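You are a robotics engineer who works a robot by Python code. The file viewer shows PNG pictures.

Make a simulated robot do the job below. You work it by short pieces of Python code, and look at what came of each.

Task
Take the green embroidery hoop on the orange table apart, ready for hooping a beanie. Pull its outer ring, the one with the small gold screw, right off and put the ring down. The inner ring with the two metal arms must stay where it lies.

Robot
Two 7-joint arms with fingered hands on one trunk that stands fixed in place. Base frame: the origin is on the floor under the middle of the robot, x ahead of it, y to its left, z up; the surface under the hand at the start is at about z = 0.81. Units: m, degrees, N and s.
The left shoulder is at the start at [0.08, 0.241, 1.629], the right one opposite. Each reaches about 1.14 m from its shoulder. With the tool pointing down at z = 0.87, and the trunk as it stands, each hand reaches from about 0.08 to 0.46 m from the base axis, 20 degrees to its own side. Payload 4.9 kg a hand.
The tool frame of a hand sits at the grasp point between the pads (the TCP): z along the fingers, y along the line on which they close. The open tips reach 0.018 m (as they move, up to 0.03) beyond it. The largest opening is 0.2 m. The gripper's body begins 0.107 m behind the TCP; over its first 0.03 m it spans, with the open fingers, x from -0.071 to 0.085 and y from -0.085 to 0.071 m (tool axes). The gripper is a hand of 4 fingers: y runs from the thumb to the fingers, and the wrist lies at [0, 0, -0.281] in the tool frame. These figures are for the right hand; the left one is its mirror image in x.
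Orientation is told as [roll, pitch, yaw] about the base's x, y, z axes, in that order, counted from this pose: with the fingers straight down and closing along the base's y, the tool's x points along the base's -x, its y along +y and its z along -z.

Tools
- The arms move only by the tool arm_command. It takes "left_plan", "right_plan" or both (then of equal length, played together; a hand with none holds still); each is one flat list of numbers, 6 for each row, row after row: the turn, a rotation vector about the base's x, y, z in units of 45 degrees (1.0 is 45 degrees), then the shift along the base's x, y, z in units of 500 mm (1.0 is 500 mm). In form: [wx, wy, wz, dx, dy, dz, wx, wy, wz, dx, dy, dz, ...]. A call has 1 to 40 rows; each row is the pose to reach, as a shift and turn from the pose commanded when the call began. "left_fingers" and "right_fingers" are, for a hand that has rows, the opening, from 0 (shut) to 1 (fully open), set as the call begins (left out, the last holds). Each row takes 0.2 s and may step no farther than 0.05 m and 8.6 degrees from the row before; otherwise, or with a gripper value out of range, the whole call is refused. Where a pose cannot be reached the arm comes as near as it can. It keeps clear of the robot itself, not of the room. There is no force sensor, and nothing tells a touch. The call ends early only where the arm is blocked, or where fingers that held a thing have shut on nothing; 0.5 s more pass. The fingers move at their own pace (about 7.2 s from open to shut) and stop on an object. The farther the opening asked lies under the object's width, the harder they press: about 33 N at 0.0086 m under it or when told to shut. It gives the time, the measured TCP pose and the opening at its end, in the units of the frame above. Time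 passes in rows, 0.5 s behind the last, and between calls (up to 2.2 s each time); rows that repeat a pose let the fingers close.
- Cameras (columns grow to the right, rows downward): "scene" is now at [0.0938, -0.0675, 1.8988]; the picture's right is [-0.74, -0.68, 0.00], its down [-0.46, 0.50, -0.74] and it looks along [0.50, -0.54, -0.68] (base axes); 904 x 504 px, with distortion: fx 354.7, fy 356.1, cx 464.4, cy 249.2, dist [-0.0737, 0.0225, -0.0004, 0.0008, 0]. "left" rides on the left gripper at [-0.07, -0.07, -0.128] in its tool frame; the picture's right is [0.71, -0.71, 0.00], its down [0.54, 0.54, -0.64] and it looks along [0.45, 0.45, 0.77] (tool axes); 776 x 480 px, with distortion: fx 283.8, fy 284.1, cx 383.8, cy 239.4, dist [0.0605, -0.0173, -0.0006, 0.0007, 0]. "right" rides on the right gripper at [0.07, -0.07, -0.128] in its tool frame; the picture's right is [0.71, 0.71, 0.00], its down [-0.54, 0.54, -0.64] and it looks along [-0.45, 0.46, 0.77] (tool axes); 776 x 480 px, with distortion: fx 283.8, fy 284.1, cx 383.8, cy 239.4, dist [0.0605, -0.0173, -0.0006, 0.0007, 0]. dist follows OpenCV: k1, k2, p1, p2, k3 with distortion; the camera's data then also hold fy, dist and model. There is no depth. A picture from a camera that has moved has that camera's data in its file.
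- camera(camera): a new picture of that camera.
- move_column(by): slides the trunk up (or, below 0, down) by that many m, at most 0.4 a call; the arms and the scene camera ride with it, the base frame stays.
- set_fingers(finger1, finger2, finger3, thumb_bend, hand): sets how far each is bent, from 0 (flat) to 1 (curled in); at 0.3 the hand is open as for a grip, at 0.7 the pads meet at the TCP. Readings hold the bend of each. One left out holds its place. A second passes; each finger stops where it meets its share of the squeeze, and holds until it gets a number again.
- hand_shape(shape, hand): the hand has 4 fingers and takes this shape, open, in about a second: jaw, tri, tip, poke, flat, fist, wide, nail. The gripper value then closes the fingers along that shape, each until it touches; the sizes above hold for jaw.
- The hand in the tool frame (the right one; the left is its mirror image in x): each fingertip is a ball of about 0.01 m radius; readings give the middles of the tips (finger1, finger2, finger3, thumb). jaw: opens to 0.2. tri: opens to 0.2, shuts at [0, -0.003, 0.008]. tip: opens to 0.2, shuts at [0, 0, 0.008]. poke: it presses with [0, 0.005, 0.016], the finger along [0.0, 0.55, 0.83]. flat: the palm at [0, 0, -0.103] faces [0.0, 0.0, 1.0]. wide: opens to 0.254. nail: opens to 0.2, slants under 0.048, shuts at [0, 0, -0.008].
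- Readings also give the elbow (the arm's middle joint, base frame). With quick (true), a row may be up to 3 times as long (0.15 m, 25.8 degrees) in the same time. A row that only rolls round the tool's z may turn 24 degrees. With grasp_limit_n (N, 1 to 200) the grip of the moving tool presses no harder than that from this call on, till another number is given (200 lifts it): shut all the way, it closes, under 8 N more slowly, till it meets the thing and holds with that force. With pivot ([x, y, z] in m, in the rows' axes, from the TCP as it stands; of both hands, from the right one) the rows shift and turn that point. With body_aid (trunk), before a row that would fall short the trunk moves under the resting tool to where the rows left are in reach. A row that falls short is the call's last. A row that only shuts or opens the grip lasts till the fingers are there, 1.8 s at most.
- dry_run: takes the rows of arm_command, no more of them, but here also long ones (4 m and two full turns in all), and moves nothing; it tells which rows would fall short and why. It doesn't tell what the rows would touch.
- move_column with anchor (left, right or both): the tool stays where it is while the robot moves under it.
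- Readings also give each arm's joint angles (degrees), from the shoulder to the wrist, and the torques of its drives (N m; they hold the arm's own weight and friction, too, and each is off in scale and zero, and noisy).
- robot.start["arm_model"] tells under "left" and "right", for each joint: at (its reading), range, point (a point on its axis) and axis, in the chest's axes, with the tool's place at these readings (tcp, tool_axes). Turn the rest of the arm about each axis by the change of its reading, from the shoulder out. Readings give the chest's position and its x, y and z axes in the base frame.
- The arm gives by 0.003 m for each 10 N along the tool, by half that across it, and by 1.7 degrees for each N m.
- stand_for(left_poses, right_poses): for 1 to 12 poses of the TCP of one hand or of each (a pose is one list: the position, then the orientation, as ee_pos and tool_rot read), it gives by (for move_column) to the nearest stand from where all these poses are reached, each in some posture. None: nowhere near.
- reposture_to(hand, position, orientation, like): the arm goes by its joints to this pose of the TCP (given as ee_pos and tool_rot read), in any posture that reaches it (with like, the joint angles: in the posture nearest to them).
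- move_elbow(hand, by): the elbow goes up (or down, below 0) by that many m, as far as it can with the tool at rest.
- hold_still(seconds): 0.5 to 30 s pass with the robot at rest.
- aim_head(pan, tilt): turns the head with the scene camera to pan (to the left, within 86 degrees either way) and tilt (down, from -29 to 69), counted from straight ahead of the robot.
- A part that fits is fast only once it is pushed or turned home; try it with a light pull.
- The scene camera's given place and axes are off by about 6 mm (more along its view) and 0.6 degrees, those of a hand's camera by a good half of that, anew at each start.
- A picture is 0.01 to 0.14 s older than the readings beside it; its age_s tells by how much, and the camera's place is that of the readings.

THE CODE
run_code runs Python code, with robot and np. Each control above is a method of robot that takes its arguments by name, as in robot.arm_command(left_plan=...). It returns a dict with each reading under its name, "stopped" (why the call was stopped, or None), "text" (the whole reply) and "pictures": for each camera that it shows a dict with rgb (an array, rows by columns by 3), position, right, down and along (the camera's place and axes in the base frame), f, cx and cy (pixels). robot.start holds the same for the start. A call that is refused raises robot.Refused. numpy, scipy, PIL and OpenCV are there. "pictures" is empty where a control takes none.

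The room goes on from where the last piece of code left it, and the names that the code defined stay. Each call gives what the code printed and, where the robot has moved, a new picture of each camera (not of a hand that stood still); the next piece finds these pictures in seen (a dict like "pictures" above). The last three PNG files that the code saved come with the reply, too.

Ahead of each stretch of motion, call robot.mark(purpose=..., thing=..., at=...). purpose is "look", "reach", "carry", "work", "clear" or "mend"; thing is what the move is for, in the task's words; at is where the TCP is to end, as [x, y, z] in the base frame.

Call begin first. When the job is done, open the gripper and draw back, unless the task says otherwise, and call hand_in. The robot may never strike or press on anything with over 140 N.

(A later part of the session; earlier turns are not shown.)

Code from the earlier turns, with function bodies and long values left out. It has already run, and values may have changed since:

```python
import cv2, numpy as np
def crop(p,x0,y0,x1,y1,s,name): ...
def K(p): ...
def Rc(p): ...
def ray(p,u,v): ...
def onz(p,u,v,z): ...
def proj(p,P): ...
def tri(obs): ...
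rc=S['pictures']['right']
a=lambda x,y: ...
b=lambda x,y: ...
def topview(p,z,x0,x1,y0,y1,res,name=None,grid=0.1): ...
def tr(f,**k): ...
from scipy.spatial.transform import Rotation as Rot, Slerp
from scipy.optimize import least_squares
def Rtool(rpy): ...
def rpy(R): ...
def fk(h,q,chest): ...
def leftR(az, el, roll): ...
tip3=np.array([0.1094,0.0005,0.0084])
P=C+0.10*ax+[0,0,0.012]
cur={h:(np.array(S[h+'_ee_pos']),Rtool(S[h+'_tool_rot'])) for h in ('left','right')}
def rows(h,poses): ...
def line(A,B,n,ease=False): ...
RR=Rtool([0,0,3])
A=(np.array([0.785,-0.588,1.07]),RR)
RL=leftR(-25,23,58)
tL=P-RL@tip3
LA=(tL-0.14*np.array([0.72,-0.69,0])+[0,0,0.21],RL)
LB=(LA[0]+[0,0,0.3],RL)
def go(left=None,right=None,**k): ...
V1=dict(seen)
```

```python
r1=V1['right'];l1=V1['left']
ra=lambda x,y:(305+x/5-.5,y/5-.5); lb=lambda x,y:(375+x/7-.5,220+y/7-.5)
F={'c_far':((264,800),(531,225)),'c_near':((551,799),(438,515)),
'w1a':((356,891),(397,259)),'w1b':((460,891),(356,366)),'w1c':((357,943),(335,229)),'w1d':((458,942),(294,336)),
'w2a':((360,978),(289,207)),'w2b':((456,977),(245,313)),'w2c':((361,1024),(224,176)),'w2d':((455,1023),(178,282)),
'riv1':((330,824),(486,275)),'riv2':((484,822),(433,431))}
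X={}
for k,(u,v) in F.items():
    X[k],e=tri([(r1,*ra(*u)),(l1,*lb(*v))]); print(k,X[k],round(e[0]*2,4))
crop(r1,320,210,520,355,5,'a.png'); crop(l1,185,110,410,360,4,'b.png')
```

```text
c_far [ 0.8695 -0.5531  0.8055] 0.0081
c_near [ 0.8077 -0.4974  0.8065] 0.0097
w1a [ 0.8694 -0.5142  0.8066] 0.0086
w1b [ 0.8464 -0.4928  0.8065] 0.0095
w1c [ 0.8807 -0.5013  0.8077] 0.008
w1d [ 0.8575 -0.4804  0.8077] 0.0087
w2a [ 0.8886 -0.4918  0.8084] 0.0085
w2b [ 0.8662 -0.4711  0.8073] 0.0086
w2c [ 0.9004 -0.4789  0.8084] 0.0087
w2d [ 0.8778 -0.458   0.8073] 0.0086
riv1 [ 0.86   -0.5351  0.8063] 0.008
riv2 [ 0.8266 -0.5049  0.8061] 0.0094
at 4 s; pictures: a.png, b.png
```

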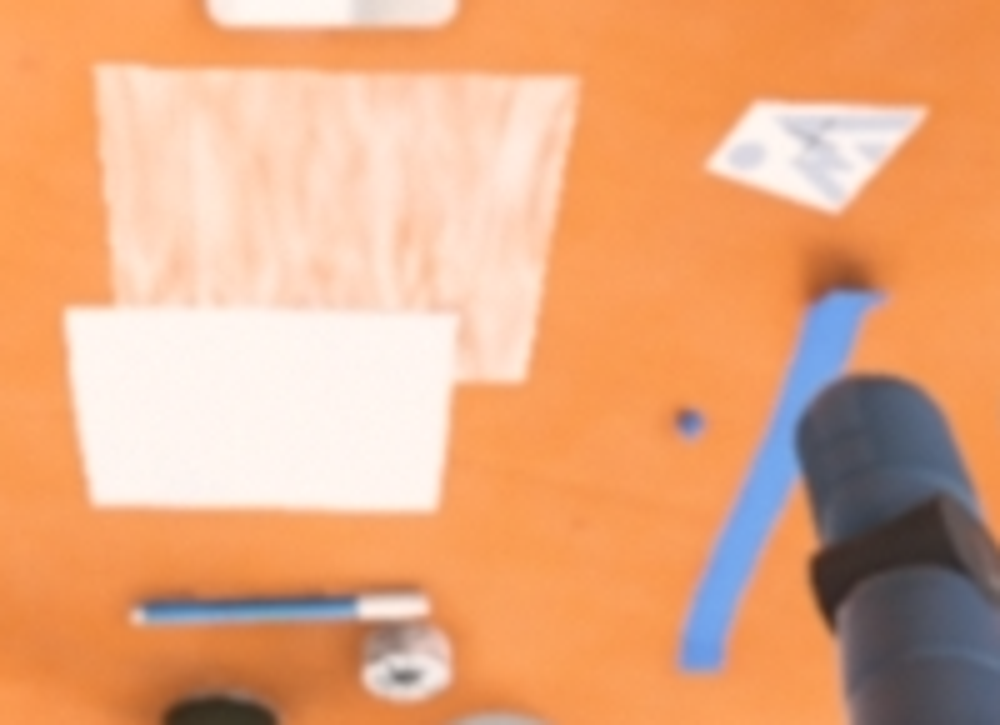

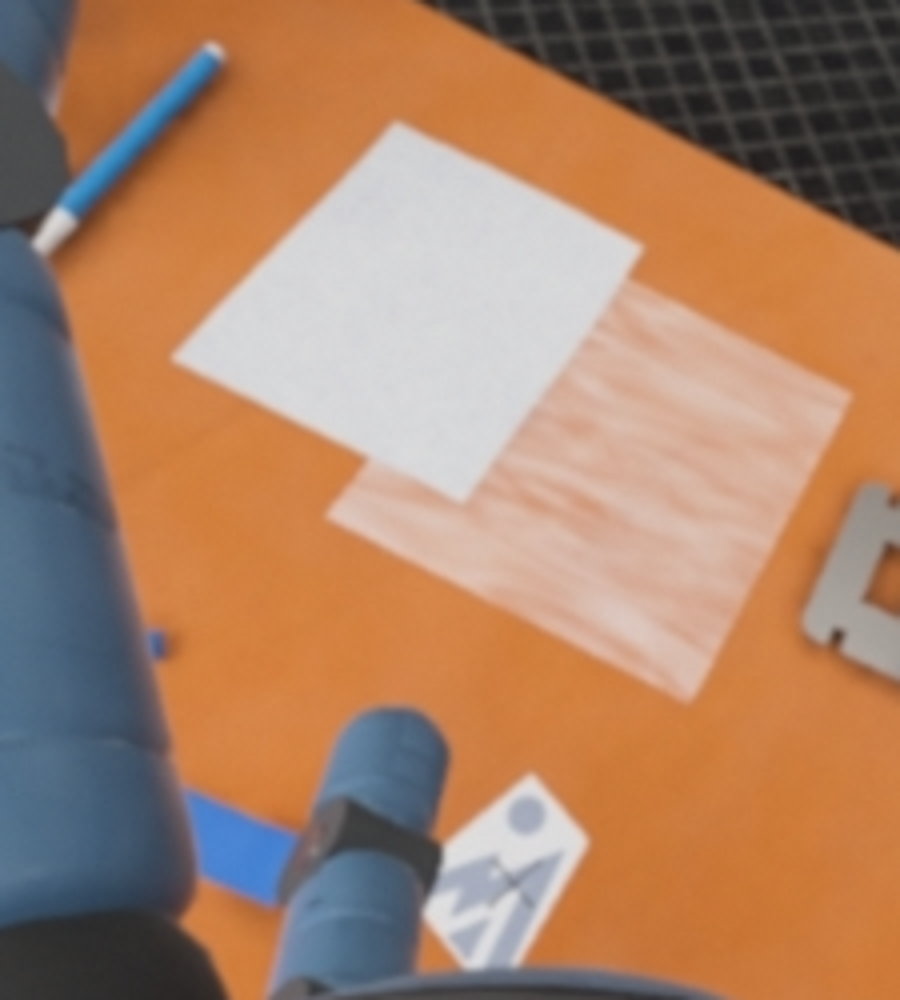

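```python
robot.mark(purpose='reach',thing='metal arm of the inner ring',at=[float(x) for x in LA[0]])
r=robot.set_fingers(finger2=0.68,hand='left'); print(r['left_bend'],r['left_fingertips'],r['t'])
r=robot.move_column(by=-0.3,anchor='both'); print(r['text'])
```

```text
[0.3, 0.5, 0.3, 0.31] [[-0.11, -0.0005, 0.0081], [-0.0002, 0.0575, 0.0163], [0.1094, 0.0005, 0.0084], [-0.0002, -0.1095, 0.008]] 5.6
t: 9.6
left_ee_pos: [0.8158, -0.3418, 1.0913]
left_tool_rot: [-63.5, -29.2, 51.5]
left_opening: 0.1402
left_shape: fingers
left_bend: [0.3, 0.68, 0.3, 0.32]
left_fingertips: [[-0.11, -0.0005, 0.0081], [-0.0002, 0.0148, 0.0097], [0.1094, 0.0005, 0.0084], [-0.0002, -0.1095, 0.008]]
left_joint angles: [-62.7, 38.9, 30.3, 81.0, -26.0, -47.1, 153.8]
left_joint torques: [-0.87, 32.25, -5.14, 13.4, -0.1, 2.16, 0.04]
left_elbow: [0.2379, -0.0276, 1.0672]
right_ee_pos: [0.7829, -0.5867, 1.0727]
right_tool_rot: [0.0, -0.3, 3.0]
right_opening: 0.2
right_shape: jaw
right_bend: [0.3, 0.3, 0.3, 0.3]
right_fingertips: [[0.109, -0.0002, 0.0081], [0.0004, 0.109, 0.0078], [-0.1089, 0.0001, 0.008], [-0.0008, -0.1106, 0.0082]]
right_joint angles: [11.3, 60.7, 30.6, 63.1, -29.6, -116.2, -134.8]
right_joint torques: [0.64, 39.86, -6.52, 10.65, -0.1, 0.03, 0.19]
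right_elbow: [0.4729, -0.3409, 1.2086]
right hand out of reach, approached as far as the arm can: row 1
trunk travel left (down, up): [-0.412, 0.428]
chest position: [0.0067, -0.0039, 1.3941]
chest axes: [[1.0, 0.0, -0.005], [0.0, 1.0, 0.0029], [0.005, -0.0029, 1.0]]
head pan, tilt: [-47.5, 42.5]
at 10 s; pictures: scene, left
```

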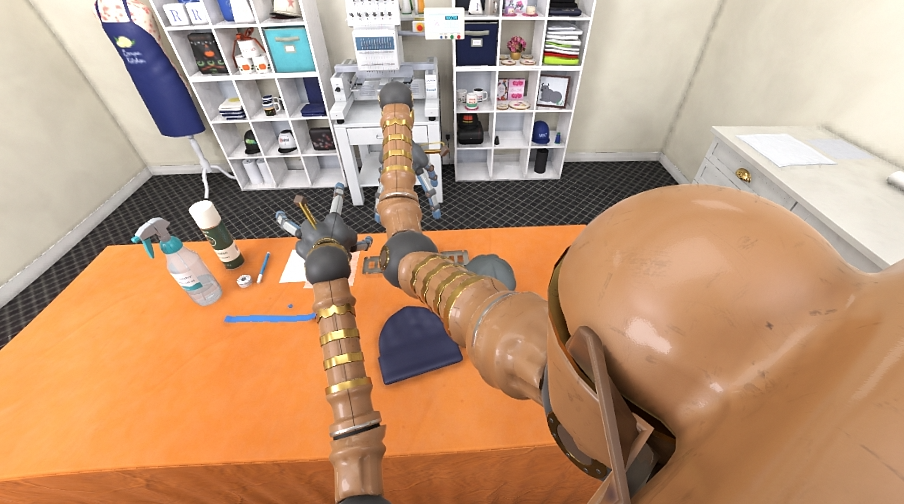

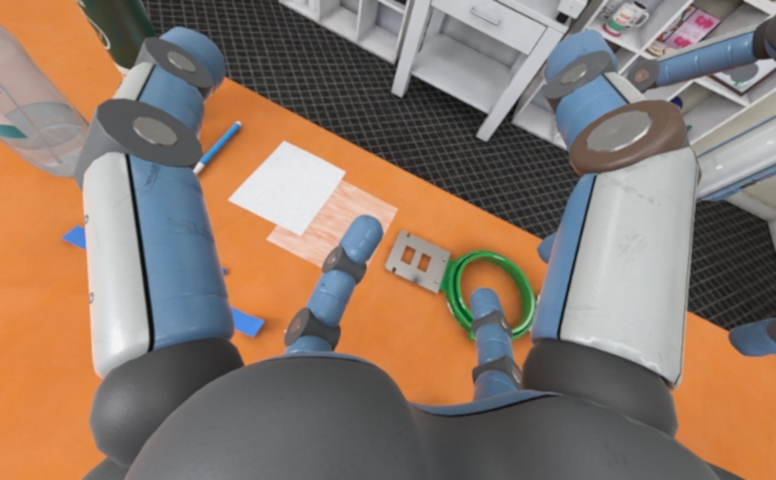

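```python
V2=dict(seen)
robot.mark(purpose='reach',thing='outer ring of the green embroidery hoop',at=[0.783,-0.587,0.90])
r=robot.move_column(by=-0.172); print(r['text'])
```

```text
t: 12.3
left_ee_pos: [0.8152, -0.3413, 0.9203]
left_tool_rot: [-63.6, -29.1, 51.5]
left_opening: 0.1402
left_shape: fingers
left_bend: [0.3, 0.68, 0.3, 0.32]
left_fingertips: [[-0.11, -0.0005, 0.0081], [-0.0002, 0.0148, 0.0097], [0.1094, 0.0005, 0.0084], [-0.0002, -0.1095, 0.008]]
left_joint angles: [-62.7, 38.9, 30.4, 80.9, -26.0, -47.0, 153.7]
left_joint torques: [-1.21, 33.55, -5.45, 13.19, 0.04, 2.05, -0.11]
left_elbow: [0.2403, -0.0264, 0.8968]
right_ee_pos: [0.7835, -0.5868, 0.8998]
right_tool_rot: [-0.1, -0.2, 3.0]
right_opening: 0.2
right_shape: jaw
right_bend: [0.3, 0.3, 0.3, 0.3]
right_fingertips: [[0.109, -0.0002, 0.0081], [0.0004, 0.109, 0.0078], [-0.1089, 0.0001, 0.008], [-0.0008, -0.1106, 0.0082]]
right_joint angles: [11.1, 60.7, 30.9, 63.0, -30.0, -116.0, -135.0]
right_joint torques: [0.84, 40.19, -6.43, 10.75, 0.08, 0.02, 0.15]
right_elbow: [0.4766, -0.3402, 1.0355]
trunk travel left (down, up): [-0.24, 0.6]
chest position: [0.007, -0.0036, 1.224]
chest axes: [[1.0, 0.0, -0.0047], [0.0, 1.0, 0.0027], [0.0047, -0.0027, 1.0]]
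head pan, tilt: [-47.5, 42.5]
at 12 s; pictures: scene, right, left
```

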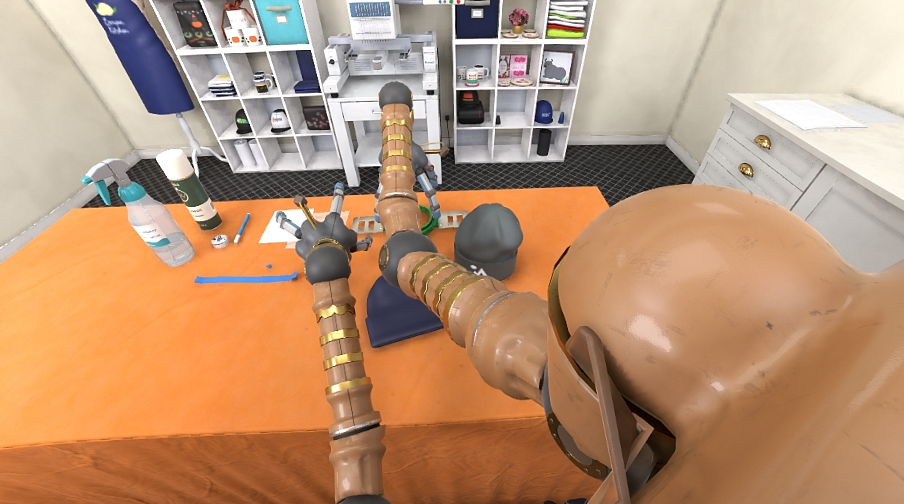

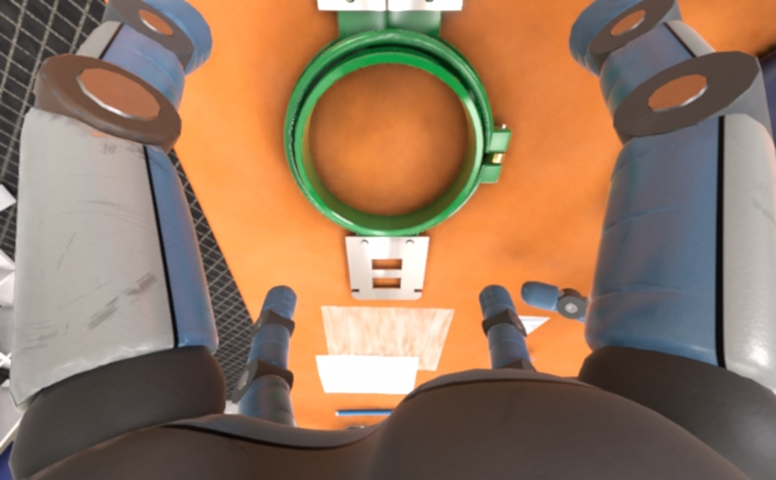

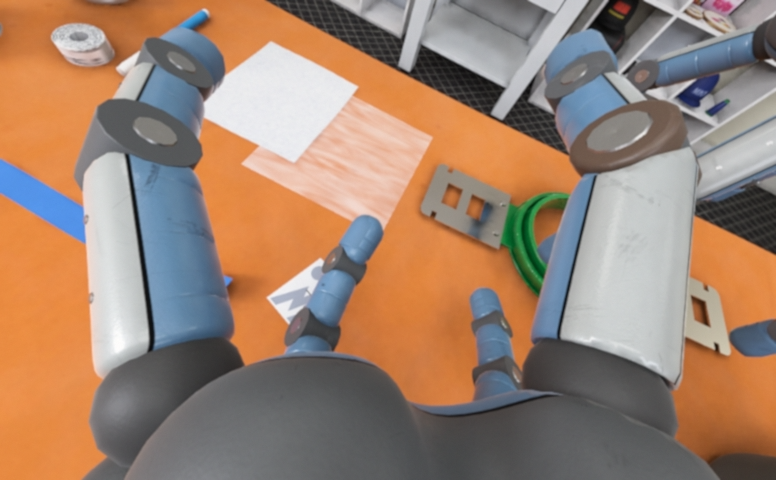

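```python
V3=dict(seen); St3=r
r3=V3['right'];l3=V3['left'];s3=V3['scene']
crop(r3,270,0,530,310,4,'a.png'); crop(l3,405,150,585,310,6,'b.png'); crop(r3,300,270,600,425,4,'c.png')
```

```text
at 12 s; pictures: a.png, b.png, c.png
```

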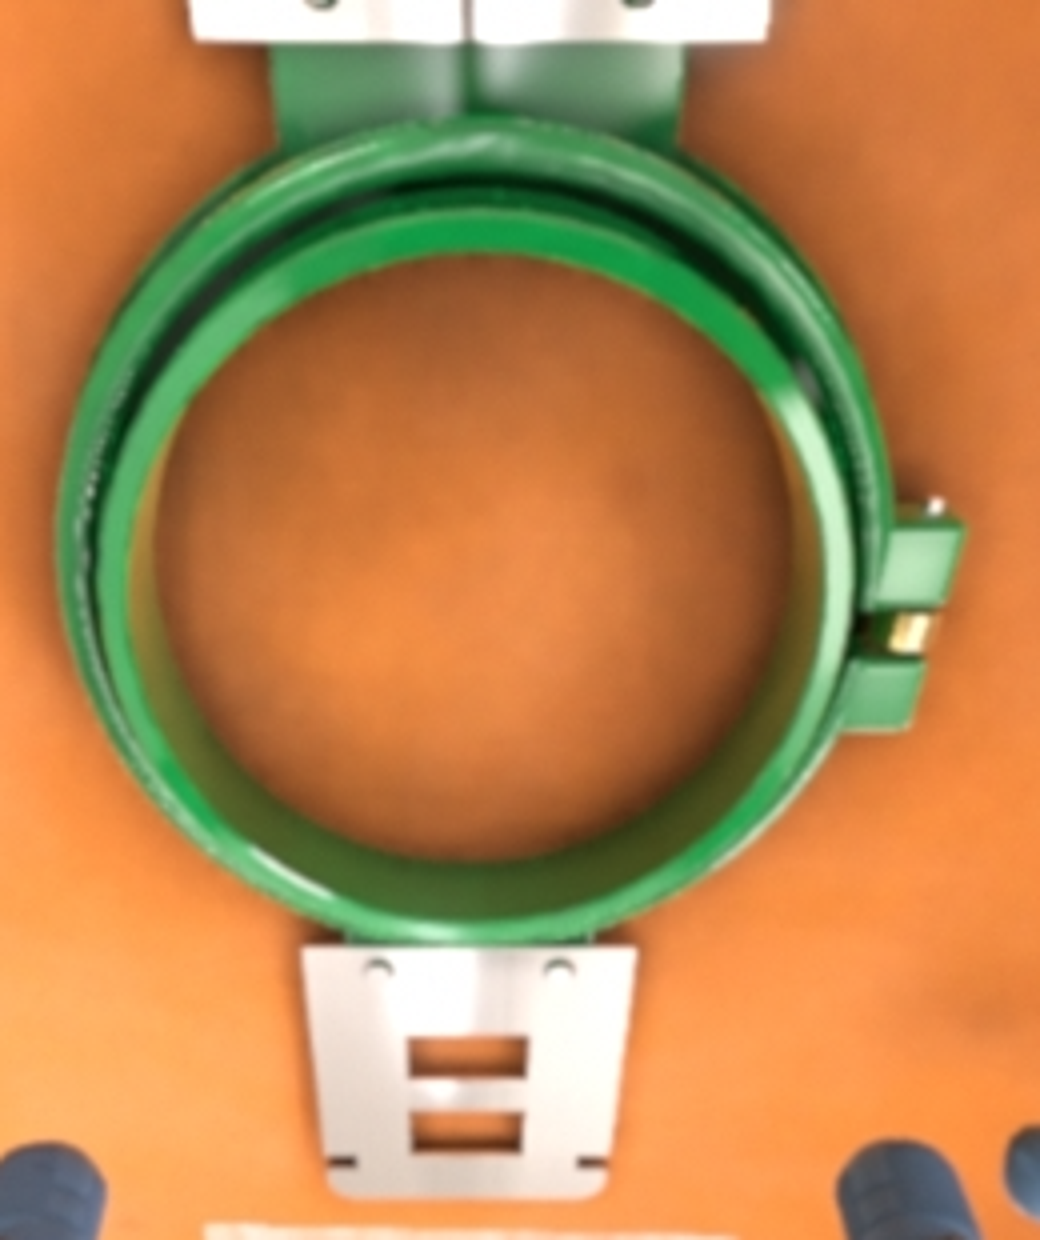

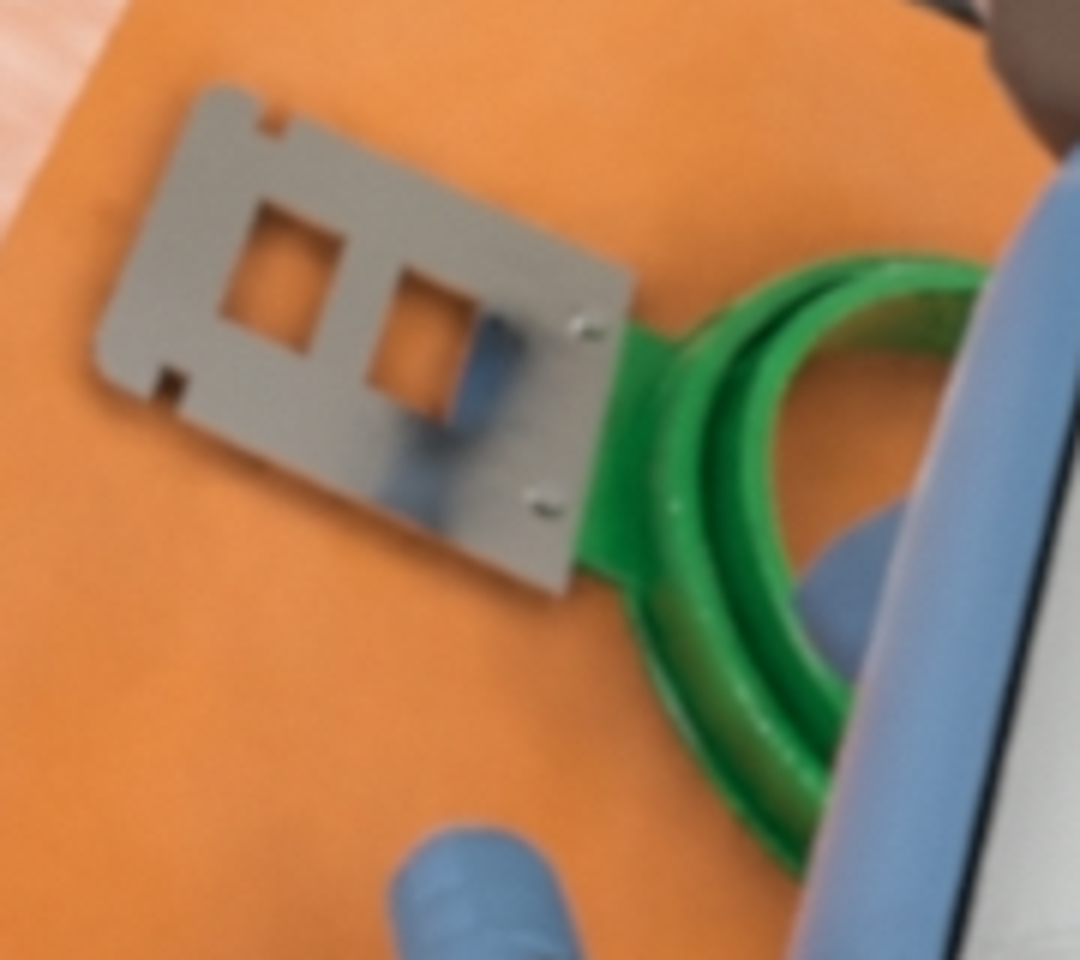

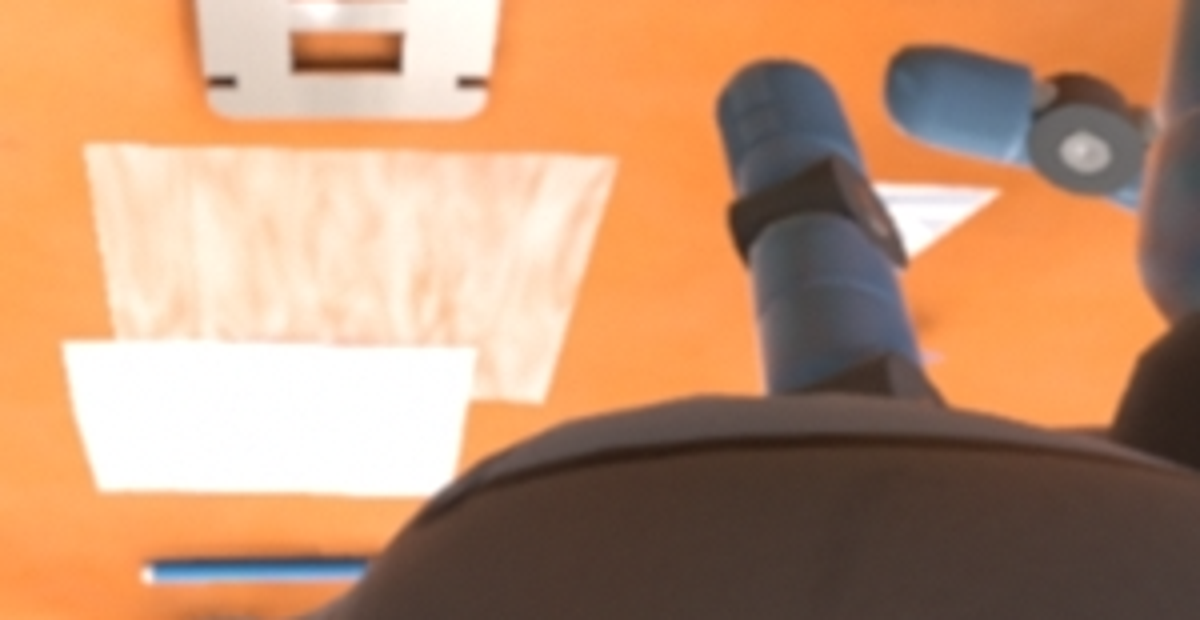

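```python
crop(l3,190,20,450,330,4,'a.png'); crop(s3,340,150,620,310,4,'b.png'); crop(rc,200,270,360,410,7,'c.png')
```

```text
at 12 s; pictures: a.png, b.png, c.png
```

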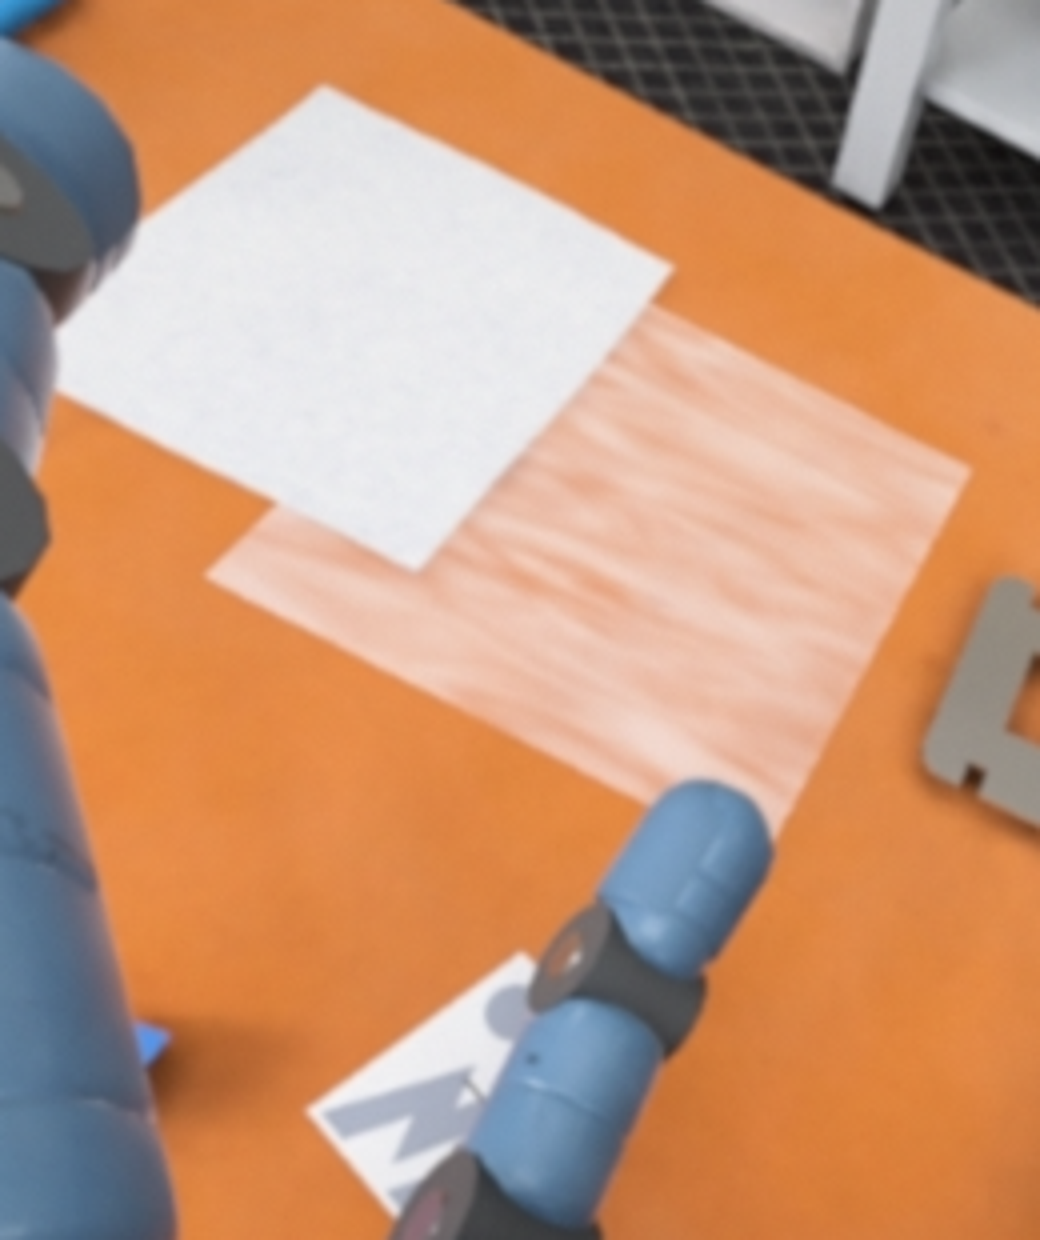

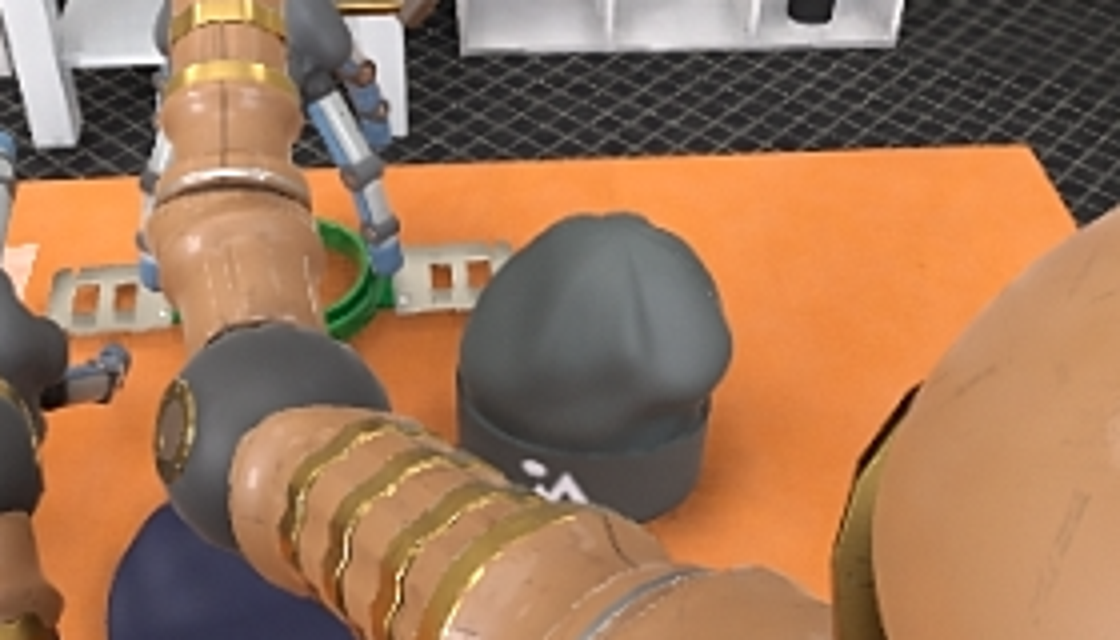

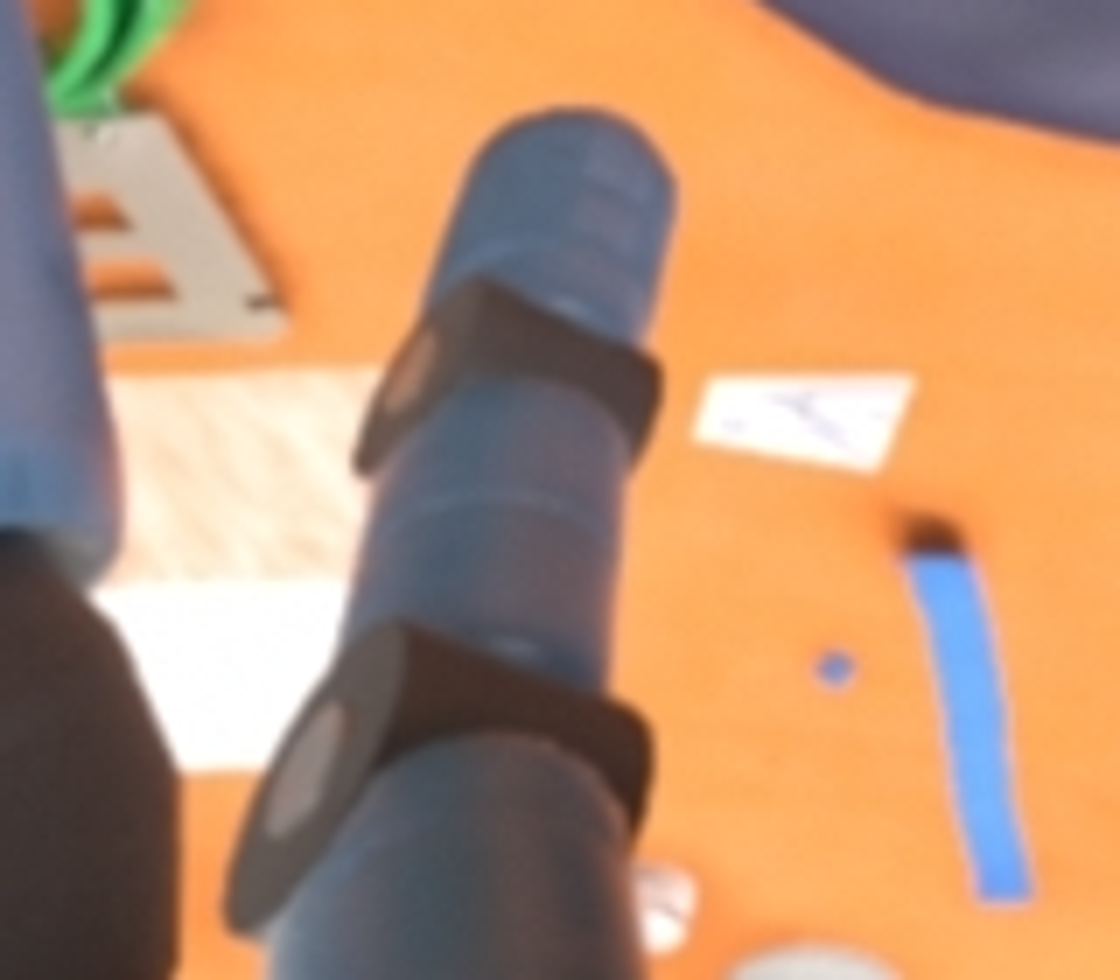

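```python
def cr(x0,y0,s): return lambda x,y:(x0+x/s-.5,y0+y/s-.5)
views={'r0':(rc,'r'),'r1':(r1,'r'),'r3':(r3,'r'),'l1':(l1,'l'),'l3':(l3,'l')}
O=[]
def add(v,f,d):
    for k,q in d.items(): O.append((v,k,np.array(f(*q))))
add('r1',ra,{k:v[0] for k,v in F.items()}); add('l1',lb,{k:v[1] for k,v in F.items()})
add('r3',cr(270,0,4),dict(c_far=(301,946),c_near=(638,947),w1a=(407,1037),w1b=(530,1037),w1c=(409,1078),w1d=(527,1078),w2a=(410,1110),w2b=(524,1110),w2c=(412,1153),w2d=(521,1153),riv1=(378,969),riv2=(560,969),Rfar=(195,42),Rnear=(768,41),lugA=(965,523),lugB=(941,606),lugC=(927,660),lugD=(910,731)))
add('r1',ra,dict(Rfar=(208,16),Rnear=(606,14),lugA=(780,386),lugB=(770,453),lugC=(761,505),lugD=(752,568)))
add('l3',cr(405,150,6),dict(c_far=(637,271),c_near=(562,598),w1a=(484,302),w1b=(443,424),w1c=(404,264),w1d=(363,382),w2a=(349,238),w2b=(305,355),w2c=(262,197),w2d=(217,314),riv1=(587,326),riv2=(545,502)))
add('r1',cr(320,210,5),dict(p1=(94,65),p2=(581,76),p3=(524,382),q1=(63,308),q2=(460,313),q3=(92,506),q4=(438,512),k1=(755,100),k2=(932,107),k3=(837,214),k4=(704,167)))
add('l1',cr(185,110,4),dict(p1=(853,394),p2=(692,705),p3=(325,516),q1=(646,246),q2=(464,504),q3=(396,120),q4=(170,358),k1=(591,840),k4=(532,772)))
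add('r3',cr(300,270,4),dict(p1=(83,143),p2=(619,157),p3=(543,403),q1=(61,341),q2=(477,347),q3=(98,490),k2=(1003,188)))
add('l3',cr(190,20,4),dict(p1=(973,469),p3=(204,576),q1=(677,266),q2=(419,574),q3=(325,84),k4=(523,950),k3=(305,1110)))
add('r0',cr(200,270,7),dict(k1=(711,376),k2=(918,374),k3=(878,473),k4=(692,439),c_near=(160,114),w1d=(135,230),w2d=(181,298)))
names=sorted({o[1] for o in O}); 
X0={k:tri([(views[v][0],*q) for v,kk,q in O if kk==k])[0] for k in names}
def adj(p,d):
    q=dict(p); R=Rc(p); q['position']=p['position']+R@d[:3]; R2=R@Rot.from_rotvec(d[3:]).as_matrix(); q['right'],q['down'],q['along']=R2.T; return q
def toolpt(st,h,v): return np.array(st[h+'_ee_pos'])+Rtool(st[h+'_tool_rot'])@np.array(v)
own=[('r',r3,toolpt(St3,'right',[0,.11,.008]),(494,299)),('r',r3,toolpt(St3,'right',[-.11,0,.008]),(281.2,299.5)),
     ('l',l3,toolpt(St3,'left',[.11,0,.008]),(483.7,300.8)),('l',l3,toolpt(St3,'left',[0,.11,.008]),(283.7,299.5)),('l',l3,toolpt(St3,'left',[0,.0148,.0097]),(365.2,232)),
     ('r',r3,toolpt(St3,'left',[.11,0,.008]),(531.5,292))]
for c,p,Pp,q in own: print(c,proj(p,Pp)[0],q)
vn=list(views)
def unpack(x):
    M={'r':x[:6],'l':x[6:12]}; D={v:x[12+6*i:18+6*i] for i,v in enumerate(vn)}; Pn=dict(zip(names,x[12+6*len(vn):].reshape(-1,3))); return M,D,Pn
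sm=np.array([.0035,.0035,.006,.006,.006,.006]); sv=np.array([.0005]*3+[.0017]*3)
def res(x,wown):
    M,D,Pn=unpack(x); cams={v:adj(views[v][0],M[views[v][1]]+D[v]) for v in vn}
    o=[(proj(cams[v],Pn[k])[0]-q)/0.35 for v,k,q in O]+[M['r']/sm,M['l']/sm]+[D[v]/sv for v in vn]
    o+=[wown*(proj(adj(p,M[c]),Pp)[0]-q) for c,p,Pp,q in own]
    z=np.array([Pn[k][2] for k in names if k[0] in 'pk']); o.append((z-z.mean())/0.0004)
    return np.concatenate(o)
for w in (0,0.7):
    sol=least_squares(res,np.r_[np.zeros(12+6*len(vn)),np.concatenate([X0[k] for k in names])],args=(w,),x_scale=1e-3)
    M,D,Pn=unpack(sol.x); print('w',w,'cost',sol.cost,M)
    for k in names: print(k,Pn[k])
    for c,p,Pp,q in own: print(c,proj(adj(p,M[c]),Pp)[0]-q)
cams={v:adj(views[v][0],M[views[v][1]]+D[v]) for v in vn}
```

```text
r [483.8559 302.6943] (494, 299)
r [279.061  302.4142] (281.2, 299.5)
l [486.6991 299.9993] (483.7, 300.8)
l [280.6817 299.9814] (283.7, 299.5)
l [366.6309 227.9847] (365.2, 232)
r [523.8143 300.3819] (531.5, 292)
w 0 cost 24.622966194023206 {'r': array([-0.0022,  0.0021,  0.0073, -0.0002,  0.0027, -0.0004]), 'l': array([ 0.0021,  0.0034, -0.0053, -0.0034,  0.0008, -0.0079])}
Rfar [ 0.7553 -0.676   0.8098]
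Rnear [ 0.6952 -0.6225  0.819 ]
c_far [ 0.8656 -0.5524  0.8124]
c_near [ 0.8052 -0.4981  0.8124]
k1 [ 0.8146 -0.3296  0.8064]
k2 [ 0.7716 -0.2868  0.8063]
k3 [ 0.8202 -0.2637  0.8067]
k4 [ 0.8444 -0.3154  0.8066]
lugA [ 0.7038 -0.5437  0.8193]
lugB [ 0.7135 -0.5345  0.8225]
lugC [ 0.7204 -0.5261  0.8218]
lugD [ 0.7296 -0.5164  0.8244]
p1 [ 0.9725 -0.4937  0.8066]
p2 [ 0.8526 -0.3789  0.8067]
p3 [ 0.9629 -0.2643  0.8066]
q1 [ 1.0686 -0.4228  0.8073]
q2 [ 0.9564 -0.3153  0.8067]
q3 [ 1.1562 -0.3291  0.8067]
q4 [ 1.0435 -0.2219  0.808 ]
riv1 [ 0.8566 -0.5348  0.8122]
riv2 [ 0.8235 -0.5052  0.8122]
w1a [ 0.8659 -0.5143  0.8133]
w1b [ 0.8431 -0.4929  0.8126]
w1c [ 0.8772 -0.5019  0.8125]
w1d [ 0.8543 -0.4811  0.8122]
w2a [ 0.8851 -0.4928  0.8128]
w2b [ 0.8626 -0.472   0.8122]
w2c [ 0.8973 -0.4794  0.8124]
w2d [ 0.8745 -0.4588  0.8119]
r [-4.5054  3.013 ]
r [-3.6482  2.2296]
l [-3.1304 -6.9803]
l [-3.8932 -7.2169]
l [ -1.5521 -10.1907]
r [-2.0002  7.7349]
w 0.7 cost 34.817284142581144 {'r': array([-0.0048,  0.005 ,  0.0079, -0.0027,  0.0024,  0.0023]), 'l': array([ 0.0005, -0.0022, -0.006 , -0.0043,  0.0002, -0.0046])}
Rfar [ 0.7593 -0.6751  0.8115]
Rnear [ 0.6993 -0.6215  0.8199]
c_far [ 0.8699 -0.5519  0.8142]
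c_near [ 0.8096 -0.4975  0.8142]
k1 [ 0.8196 -0.3288  0.8085]
k2 [ 0.7767 -0.2858  0.8085]
k3 [ 0.8254 -0.2628  0.8089]
k4 [ 0.8494 -0.3146  0.8088]
lugA [ 0.7081 -0.5426  0.8207]
lugB [ 0.7179 -0.5335  0.824 ]
lugC [ 0.7248 -0.5251  0.8234]
lugD [ 0.734  -0.5155  0.826 ]
p1 [ 0.9769 -0.4934  0.8086]
p2 [ 0.8575 -0.3782  0.8088]
p3 [ 0.9682 -0.2638  0.8089]
q1 [ 1.0734 -0.4227  0.8095]
q2 [ 0.9615 -0.3149  0.809 ]
q3 [ 1.1612 -0.3293  0.8092]
q4 [ 1.0489 -0.2216  0.8106]
riv1 [ 0.861  -0.5342  0.8141]
riv2 [ 0.828  -0.5046  0.8141]
w1a [ 0.8703 -0.5138  0.8151]
w1b [ 0.8476 -0.4923  0.8145]
w1c [ 0.8817 -0.5014  0.8144]
w1d [ 0.8588 -0.4805  0.8141]
w2a [ 0.8896 -0.4923  0.8147]
w2b [ 0.8671 -0.4715  0.8142]
w2c [ 0.9018 -0.4789  0.8143]
w2d [ 0.8791 -0.4583  0.8139]
r [-0.4728 -1.7377]
r [-0.1203 -2.0274]
l [-0.9728 -0.4734]
l [-1.1667 -0.0988]
l [ 1.1211 -1.4891]
r [1.5419 3.4803]
at 12 s; pictures: none, as the robot has not moved
```

```python
f3=cr(270,0,4); g3=cr(405,150,6)
Rf=onz(cams['r3'],*f3(195,42),0.8142);Rn=onz(cams['r3'],*f3(768,41),0.8142)
print(Rf,Rn,np.linalg.norm(Rf-Rn),np.linalg.norm(Pn['c_far']-Pn['c_near']))
C=(Rf+Rn+Pn['c_far']+Pn['c_near'])/4; ax=(Pn['c_far']+Pn['c_near']-Rf-Rn)/2; print(C,np.linalg.norm(ax)); ax/=np.linalg.norm(ax); print(ax,np.degrees(np.arctan2(ax[1],ax[0])))
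def fitc(pts,fix=False):
    def rs(x):
        c=C[:2] if fix else x[:2]
        return [np.linalg.norm(onz(cams[v],*q,x[2])[:2]-c)-x[3] for v,q in pts]
    s=least_squares(rs,[C[0],C[1],0.83,0.06]); return s.x,np.abs(s.fun).max()
def pp(v,f,l): return [(v,f(*q)) for q in l]
top_in=pp('r3',f3,[(480,252),(300,302),(180,420),(128,590),(170,745),(300,868),(470,918),(650,868),(780,745),(826,580),(770,408),(650,295)])+pp('l1',lb,[(600,420),(650,305),(770,255),(930,310),(1050,445),(1093,590),(1050,720),(965,765),(625,580)])+pp('l3',g3,[(774,450),(810,345),(900,295),(785,560)])
print('inner top, inner edge',fitc(top_in))
top_out=pp('r3',f3,[(480,208),(290,262),(160,385),(97,580),(856,580),(800,385),(660,252)])+pp('l1',lb,[(570,420),(625,300),(600,590),(670,685)])+pp('l3',g3,[(738,450),(780,335),(760,590),(820,690)])
print('inner top, outer edge',fitc(top_out))
bot_in=pp('r3',f3,[(155,560),(200,715),(320,825),(470,862),(630,820),(750,705),(792,560)])+pp('l1',lb,[(770,283),(900,345),(1000,470),(1032,600)])
print('inner bottom',fitc(bot_in))
out_in=pp('r3',f3,[(480,175),(290,228),(160,345),(660,218),(790,335)])+pp('l1',lb,[(547,420),(600,295),(580,595),(660,710)])+pp('l3',g3,[(700,470),(745,345),(735,620),(810,740)])
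print('outer top, inner edge',fitc(out_in),fitc(out_in,True))
for z in (0.82,0.825,0.83):
    print(z,[round(np.linalg.norm(onz(cams['r3'],*f3(*q),z)[:2]-C[:2]),4) for q in [(480,115),(280,160),(150,280),(57,540),(110,740),(680,160),(820,300),(890,500),(790,795)]])
print('lug',tri([(cams['r3'],*f3(910,731)),(cams['r1'],*ra(752,568)),(cams['r0'],*b(362,383))]))
print('lug',tri([(cams['r3'],*f3(965,523)),(cams['r1'],*ra(780,386)),(cams['r0'],*b(310,268))]))
crop(rc,190,220,250,300,14,'c.png')
topview(cams['r3'],0.826,0.68,0.94,-0.70,-0.42,0.0003,'a.png',0.02)
```

```text
[ 0.7589 -0.6748  0.8142] [ 0.6985 -0.6206  0.8142] 0.08113441168565518 0.08120082995864358
[ 0.7842 -0.5862  0.8142] 0.16573560518090985
[0.6701 0.7422 0.0001] 47.92201192770255
inner top, inner edge (array([ 0.7834, -0.586 ,  0.8314,  0.0607]), np.float64(0.001879215154164053))
inner top, outer edge (array([ 0.7839, -0.5856,  0.8313,  0.0662]), np.float64(0.0014972643255604934))
inner bottom (array([ 0.7844, -0.5862,  0.8097,  0.0612]), np.float64(0.0004152093454300315))
outer top, inner edge (array([ 0.784 , -0.5854,  0.8267,  0.0694]), np.float64(0.000873836359326946)) (array([ 0.7842, -9.5808,  0.8254,  0.0691]), np.float64(0.0010879636726197073))
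0.82 [np.float64(0.0754), np.float64(0.076), np.float64(0.075), np.float64(0.0761), np.float64(0.0771), np.float64(0.076), np.float64(0.0749), np.float64(0.0754), np.float64(0.0761)]
0.825 [np.float64(0.0758), np.float64(0.0762), np.float64(0.0749), np.float64(0.0748), np.float64(0.0746), np.float64(0.0762), np.float64(0.0746), np.float64(0.0742), np.float64(0.0731)]
0.83 [np.float64(0.0762), np.float64(0.0765), np.float64(0.0747), np.float64(0.0735), np.float64(0.0722), np.float64(0.0764), np.float64(0.0743), np.float64(0.0731), np.float64(0.0702)]
lug (array([ 0.734 , -0.5159,  0.8262]), [np.float64(0.0002829019416702974), np.float64(0.00040486846967291765), np.float64(0.0006095747806272466)])
lug (array([ 0.7083, -0.5435,  0.8226]), [np.float64(0.00017885944784339178), np.float64(0.0003313021845404454), np.float64(0.0001672323910402353)])
at 12 s; pictures: c.png, a.png
```

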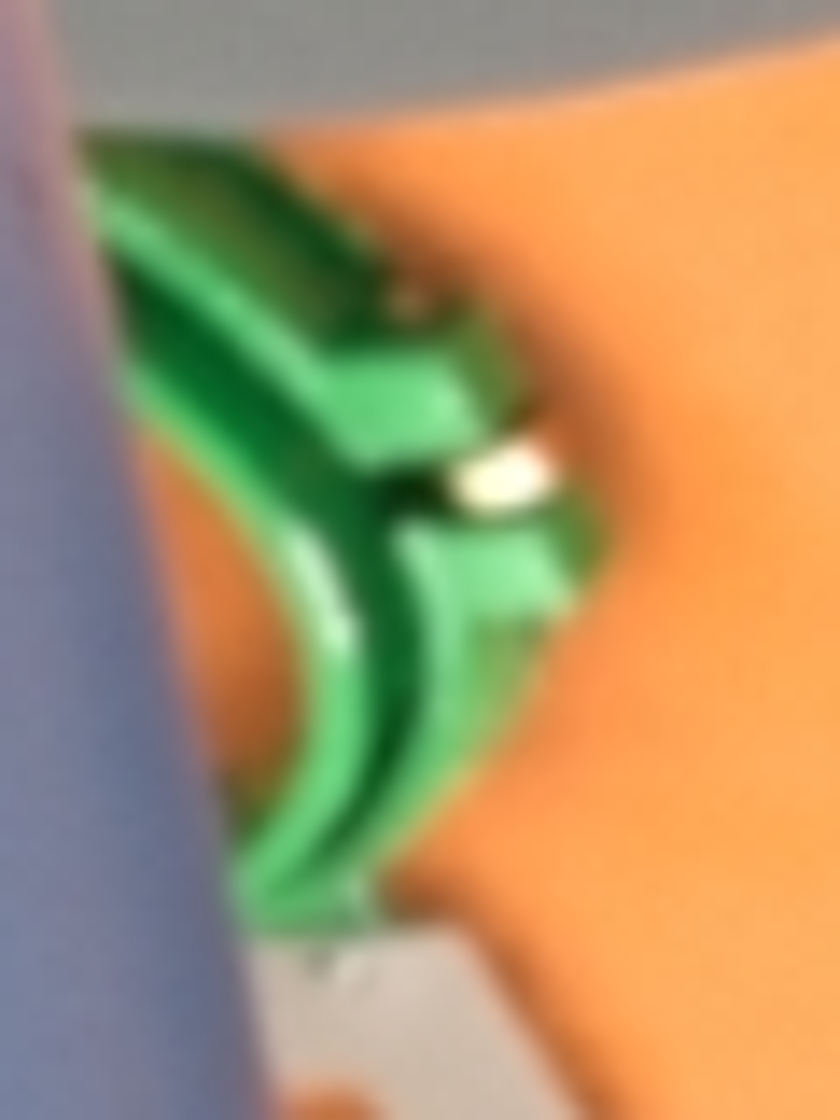

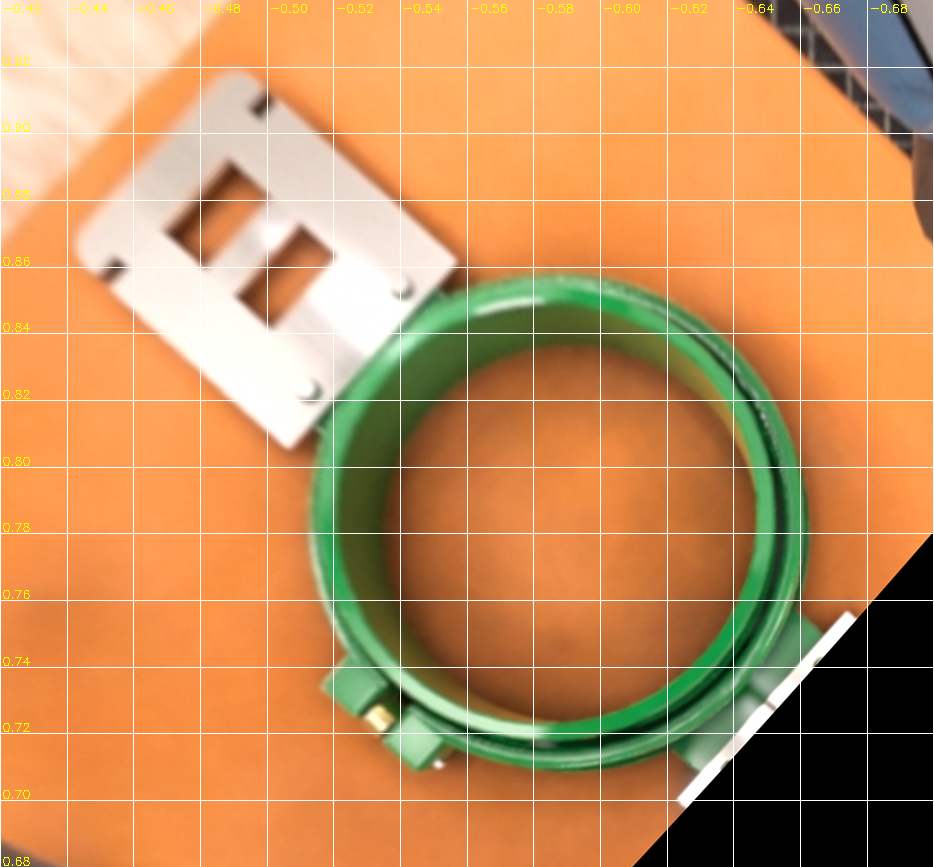

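```python
print('grey beanie top',tri([(s3,490,203),(V2['scene'],488,254)]), 'front',onz(s3,490,281,0.809),'sides',onz(s3,455,258,0.809),onz(s3,515,266,0.809))
# finger chain from hand camera
Rr=Rtool(St3['right_tool_rot']); pr=np.array(St3['right_ee_pos'])
for q in [(494,299),(504,322),(517,378)]:
    o=Rr.T@(cams['r3']['position']-pr); d=Rr.T@ray(cams['r3'],*q); print('joint',o-d*o[0]/d[0])
Rl=Rtool(St3['left_tool_rot']); pl=np.array(St3['left_ee_pos'])
for q in [(365.2,232),(344.5,265),(313,329)]:
    o=Rl.T@(cams['l3']['position']-pl); d=Rl.T@ray(cams['l3'],*q); print('joint curled',o-d*o[0]/d[0])
topview(s3,0.809,0.2,1.3,-1.2,0.4,0.0015,'a.png')
```

```text
grey beanie top (array([ 0.5327, -0.6415,  0.9819]), [np.float64(0.0012539950274511693), np.float64(0.0012539950274512795)]) front [ 0.4632 -0.5688  0.809 ] sides [ 0.5884 -0.5691  0.809 ] [ 0.4479 -0.6563  0.809 ]
joint [0.     0.1082 0.0054]
joint [ 0.      0.1104 -0.0125]
joint [-0.      0.0974 -0.0533]
joint curled [0.     0.0162 0.0091]
joint curled [ 0.      0.0337 -0.0081]
joint curled [ 0.      0.0545 -0.043 ]
at 12 s; pictures: a.png
```

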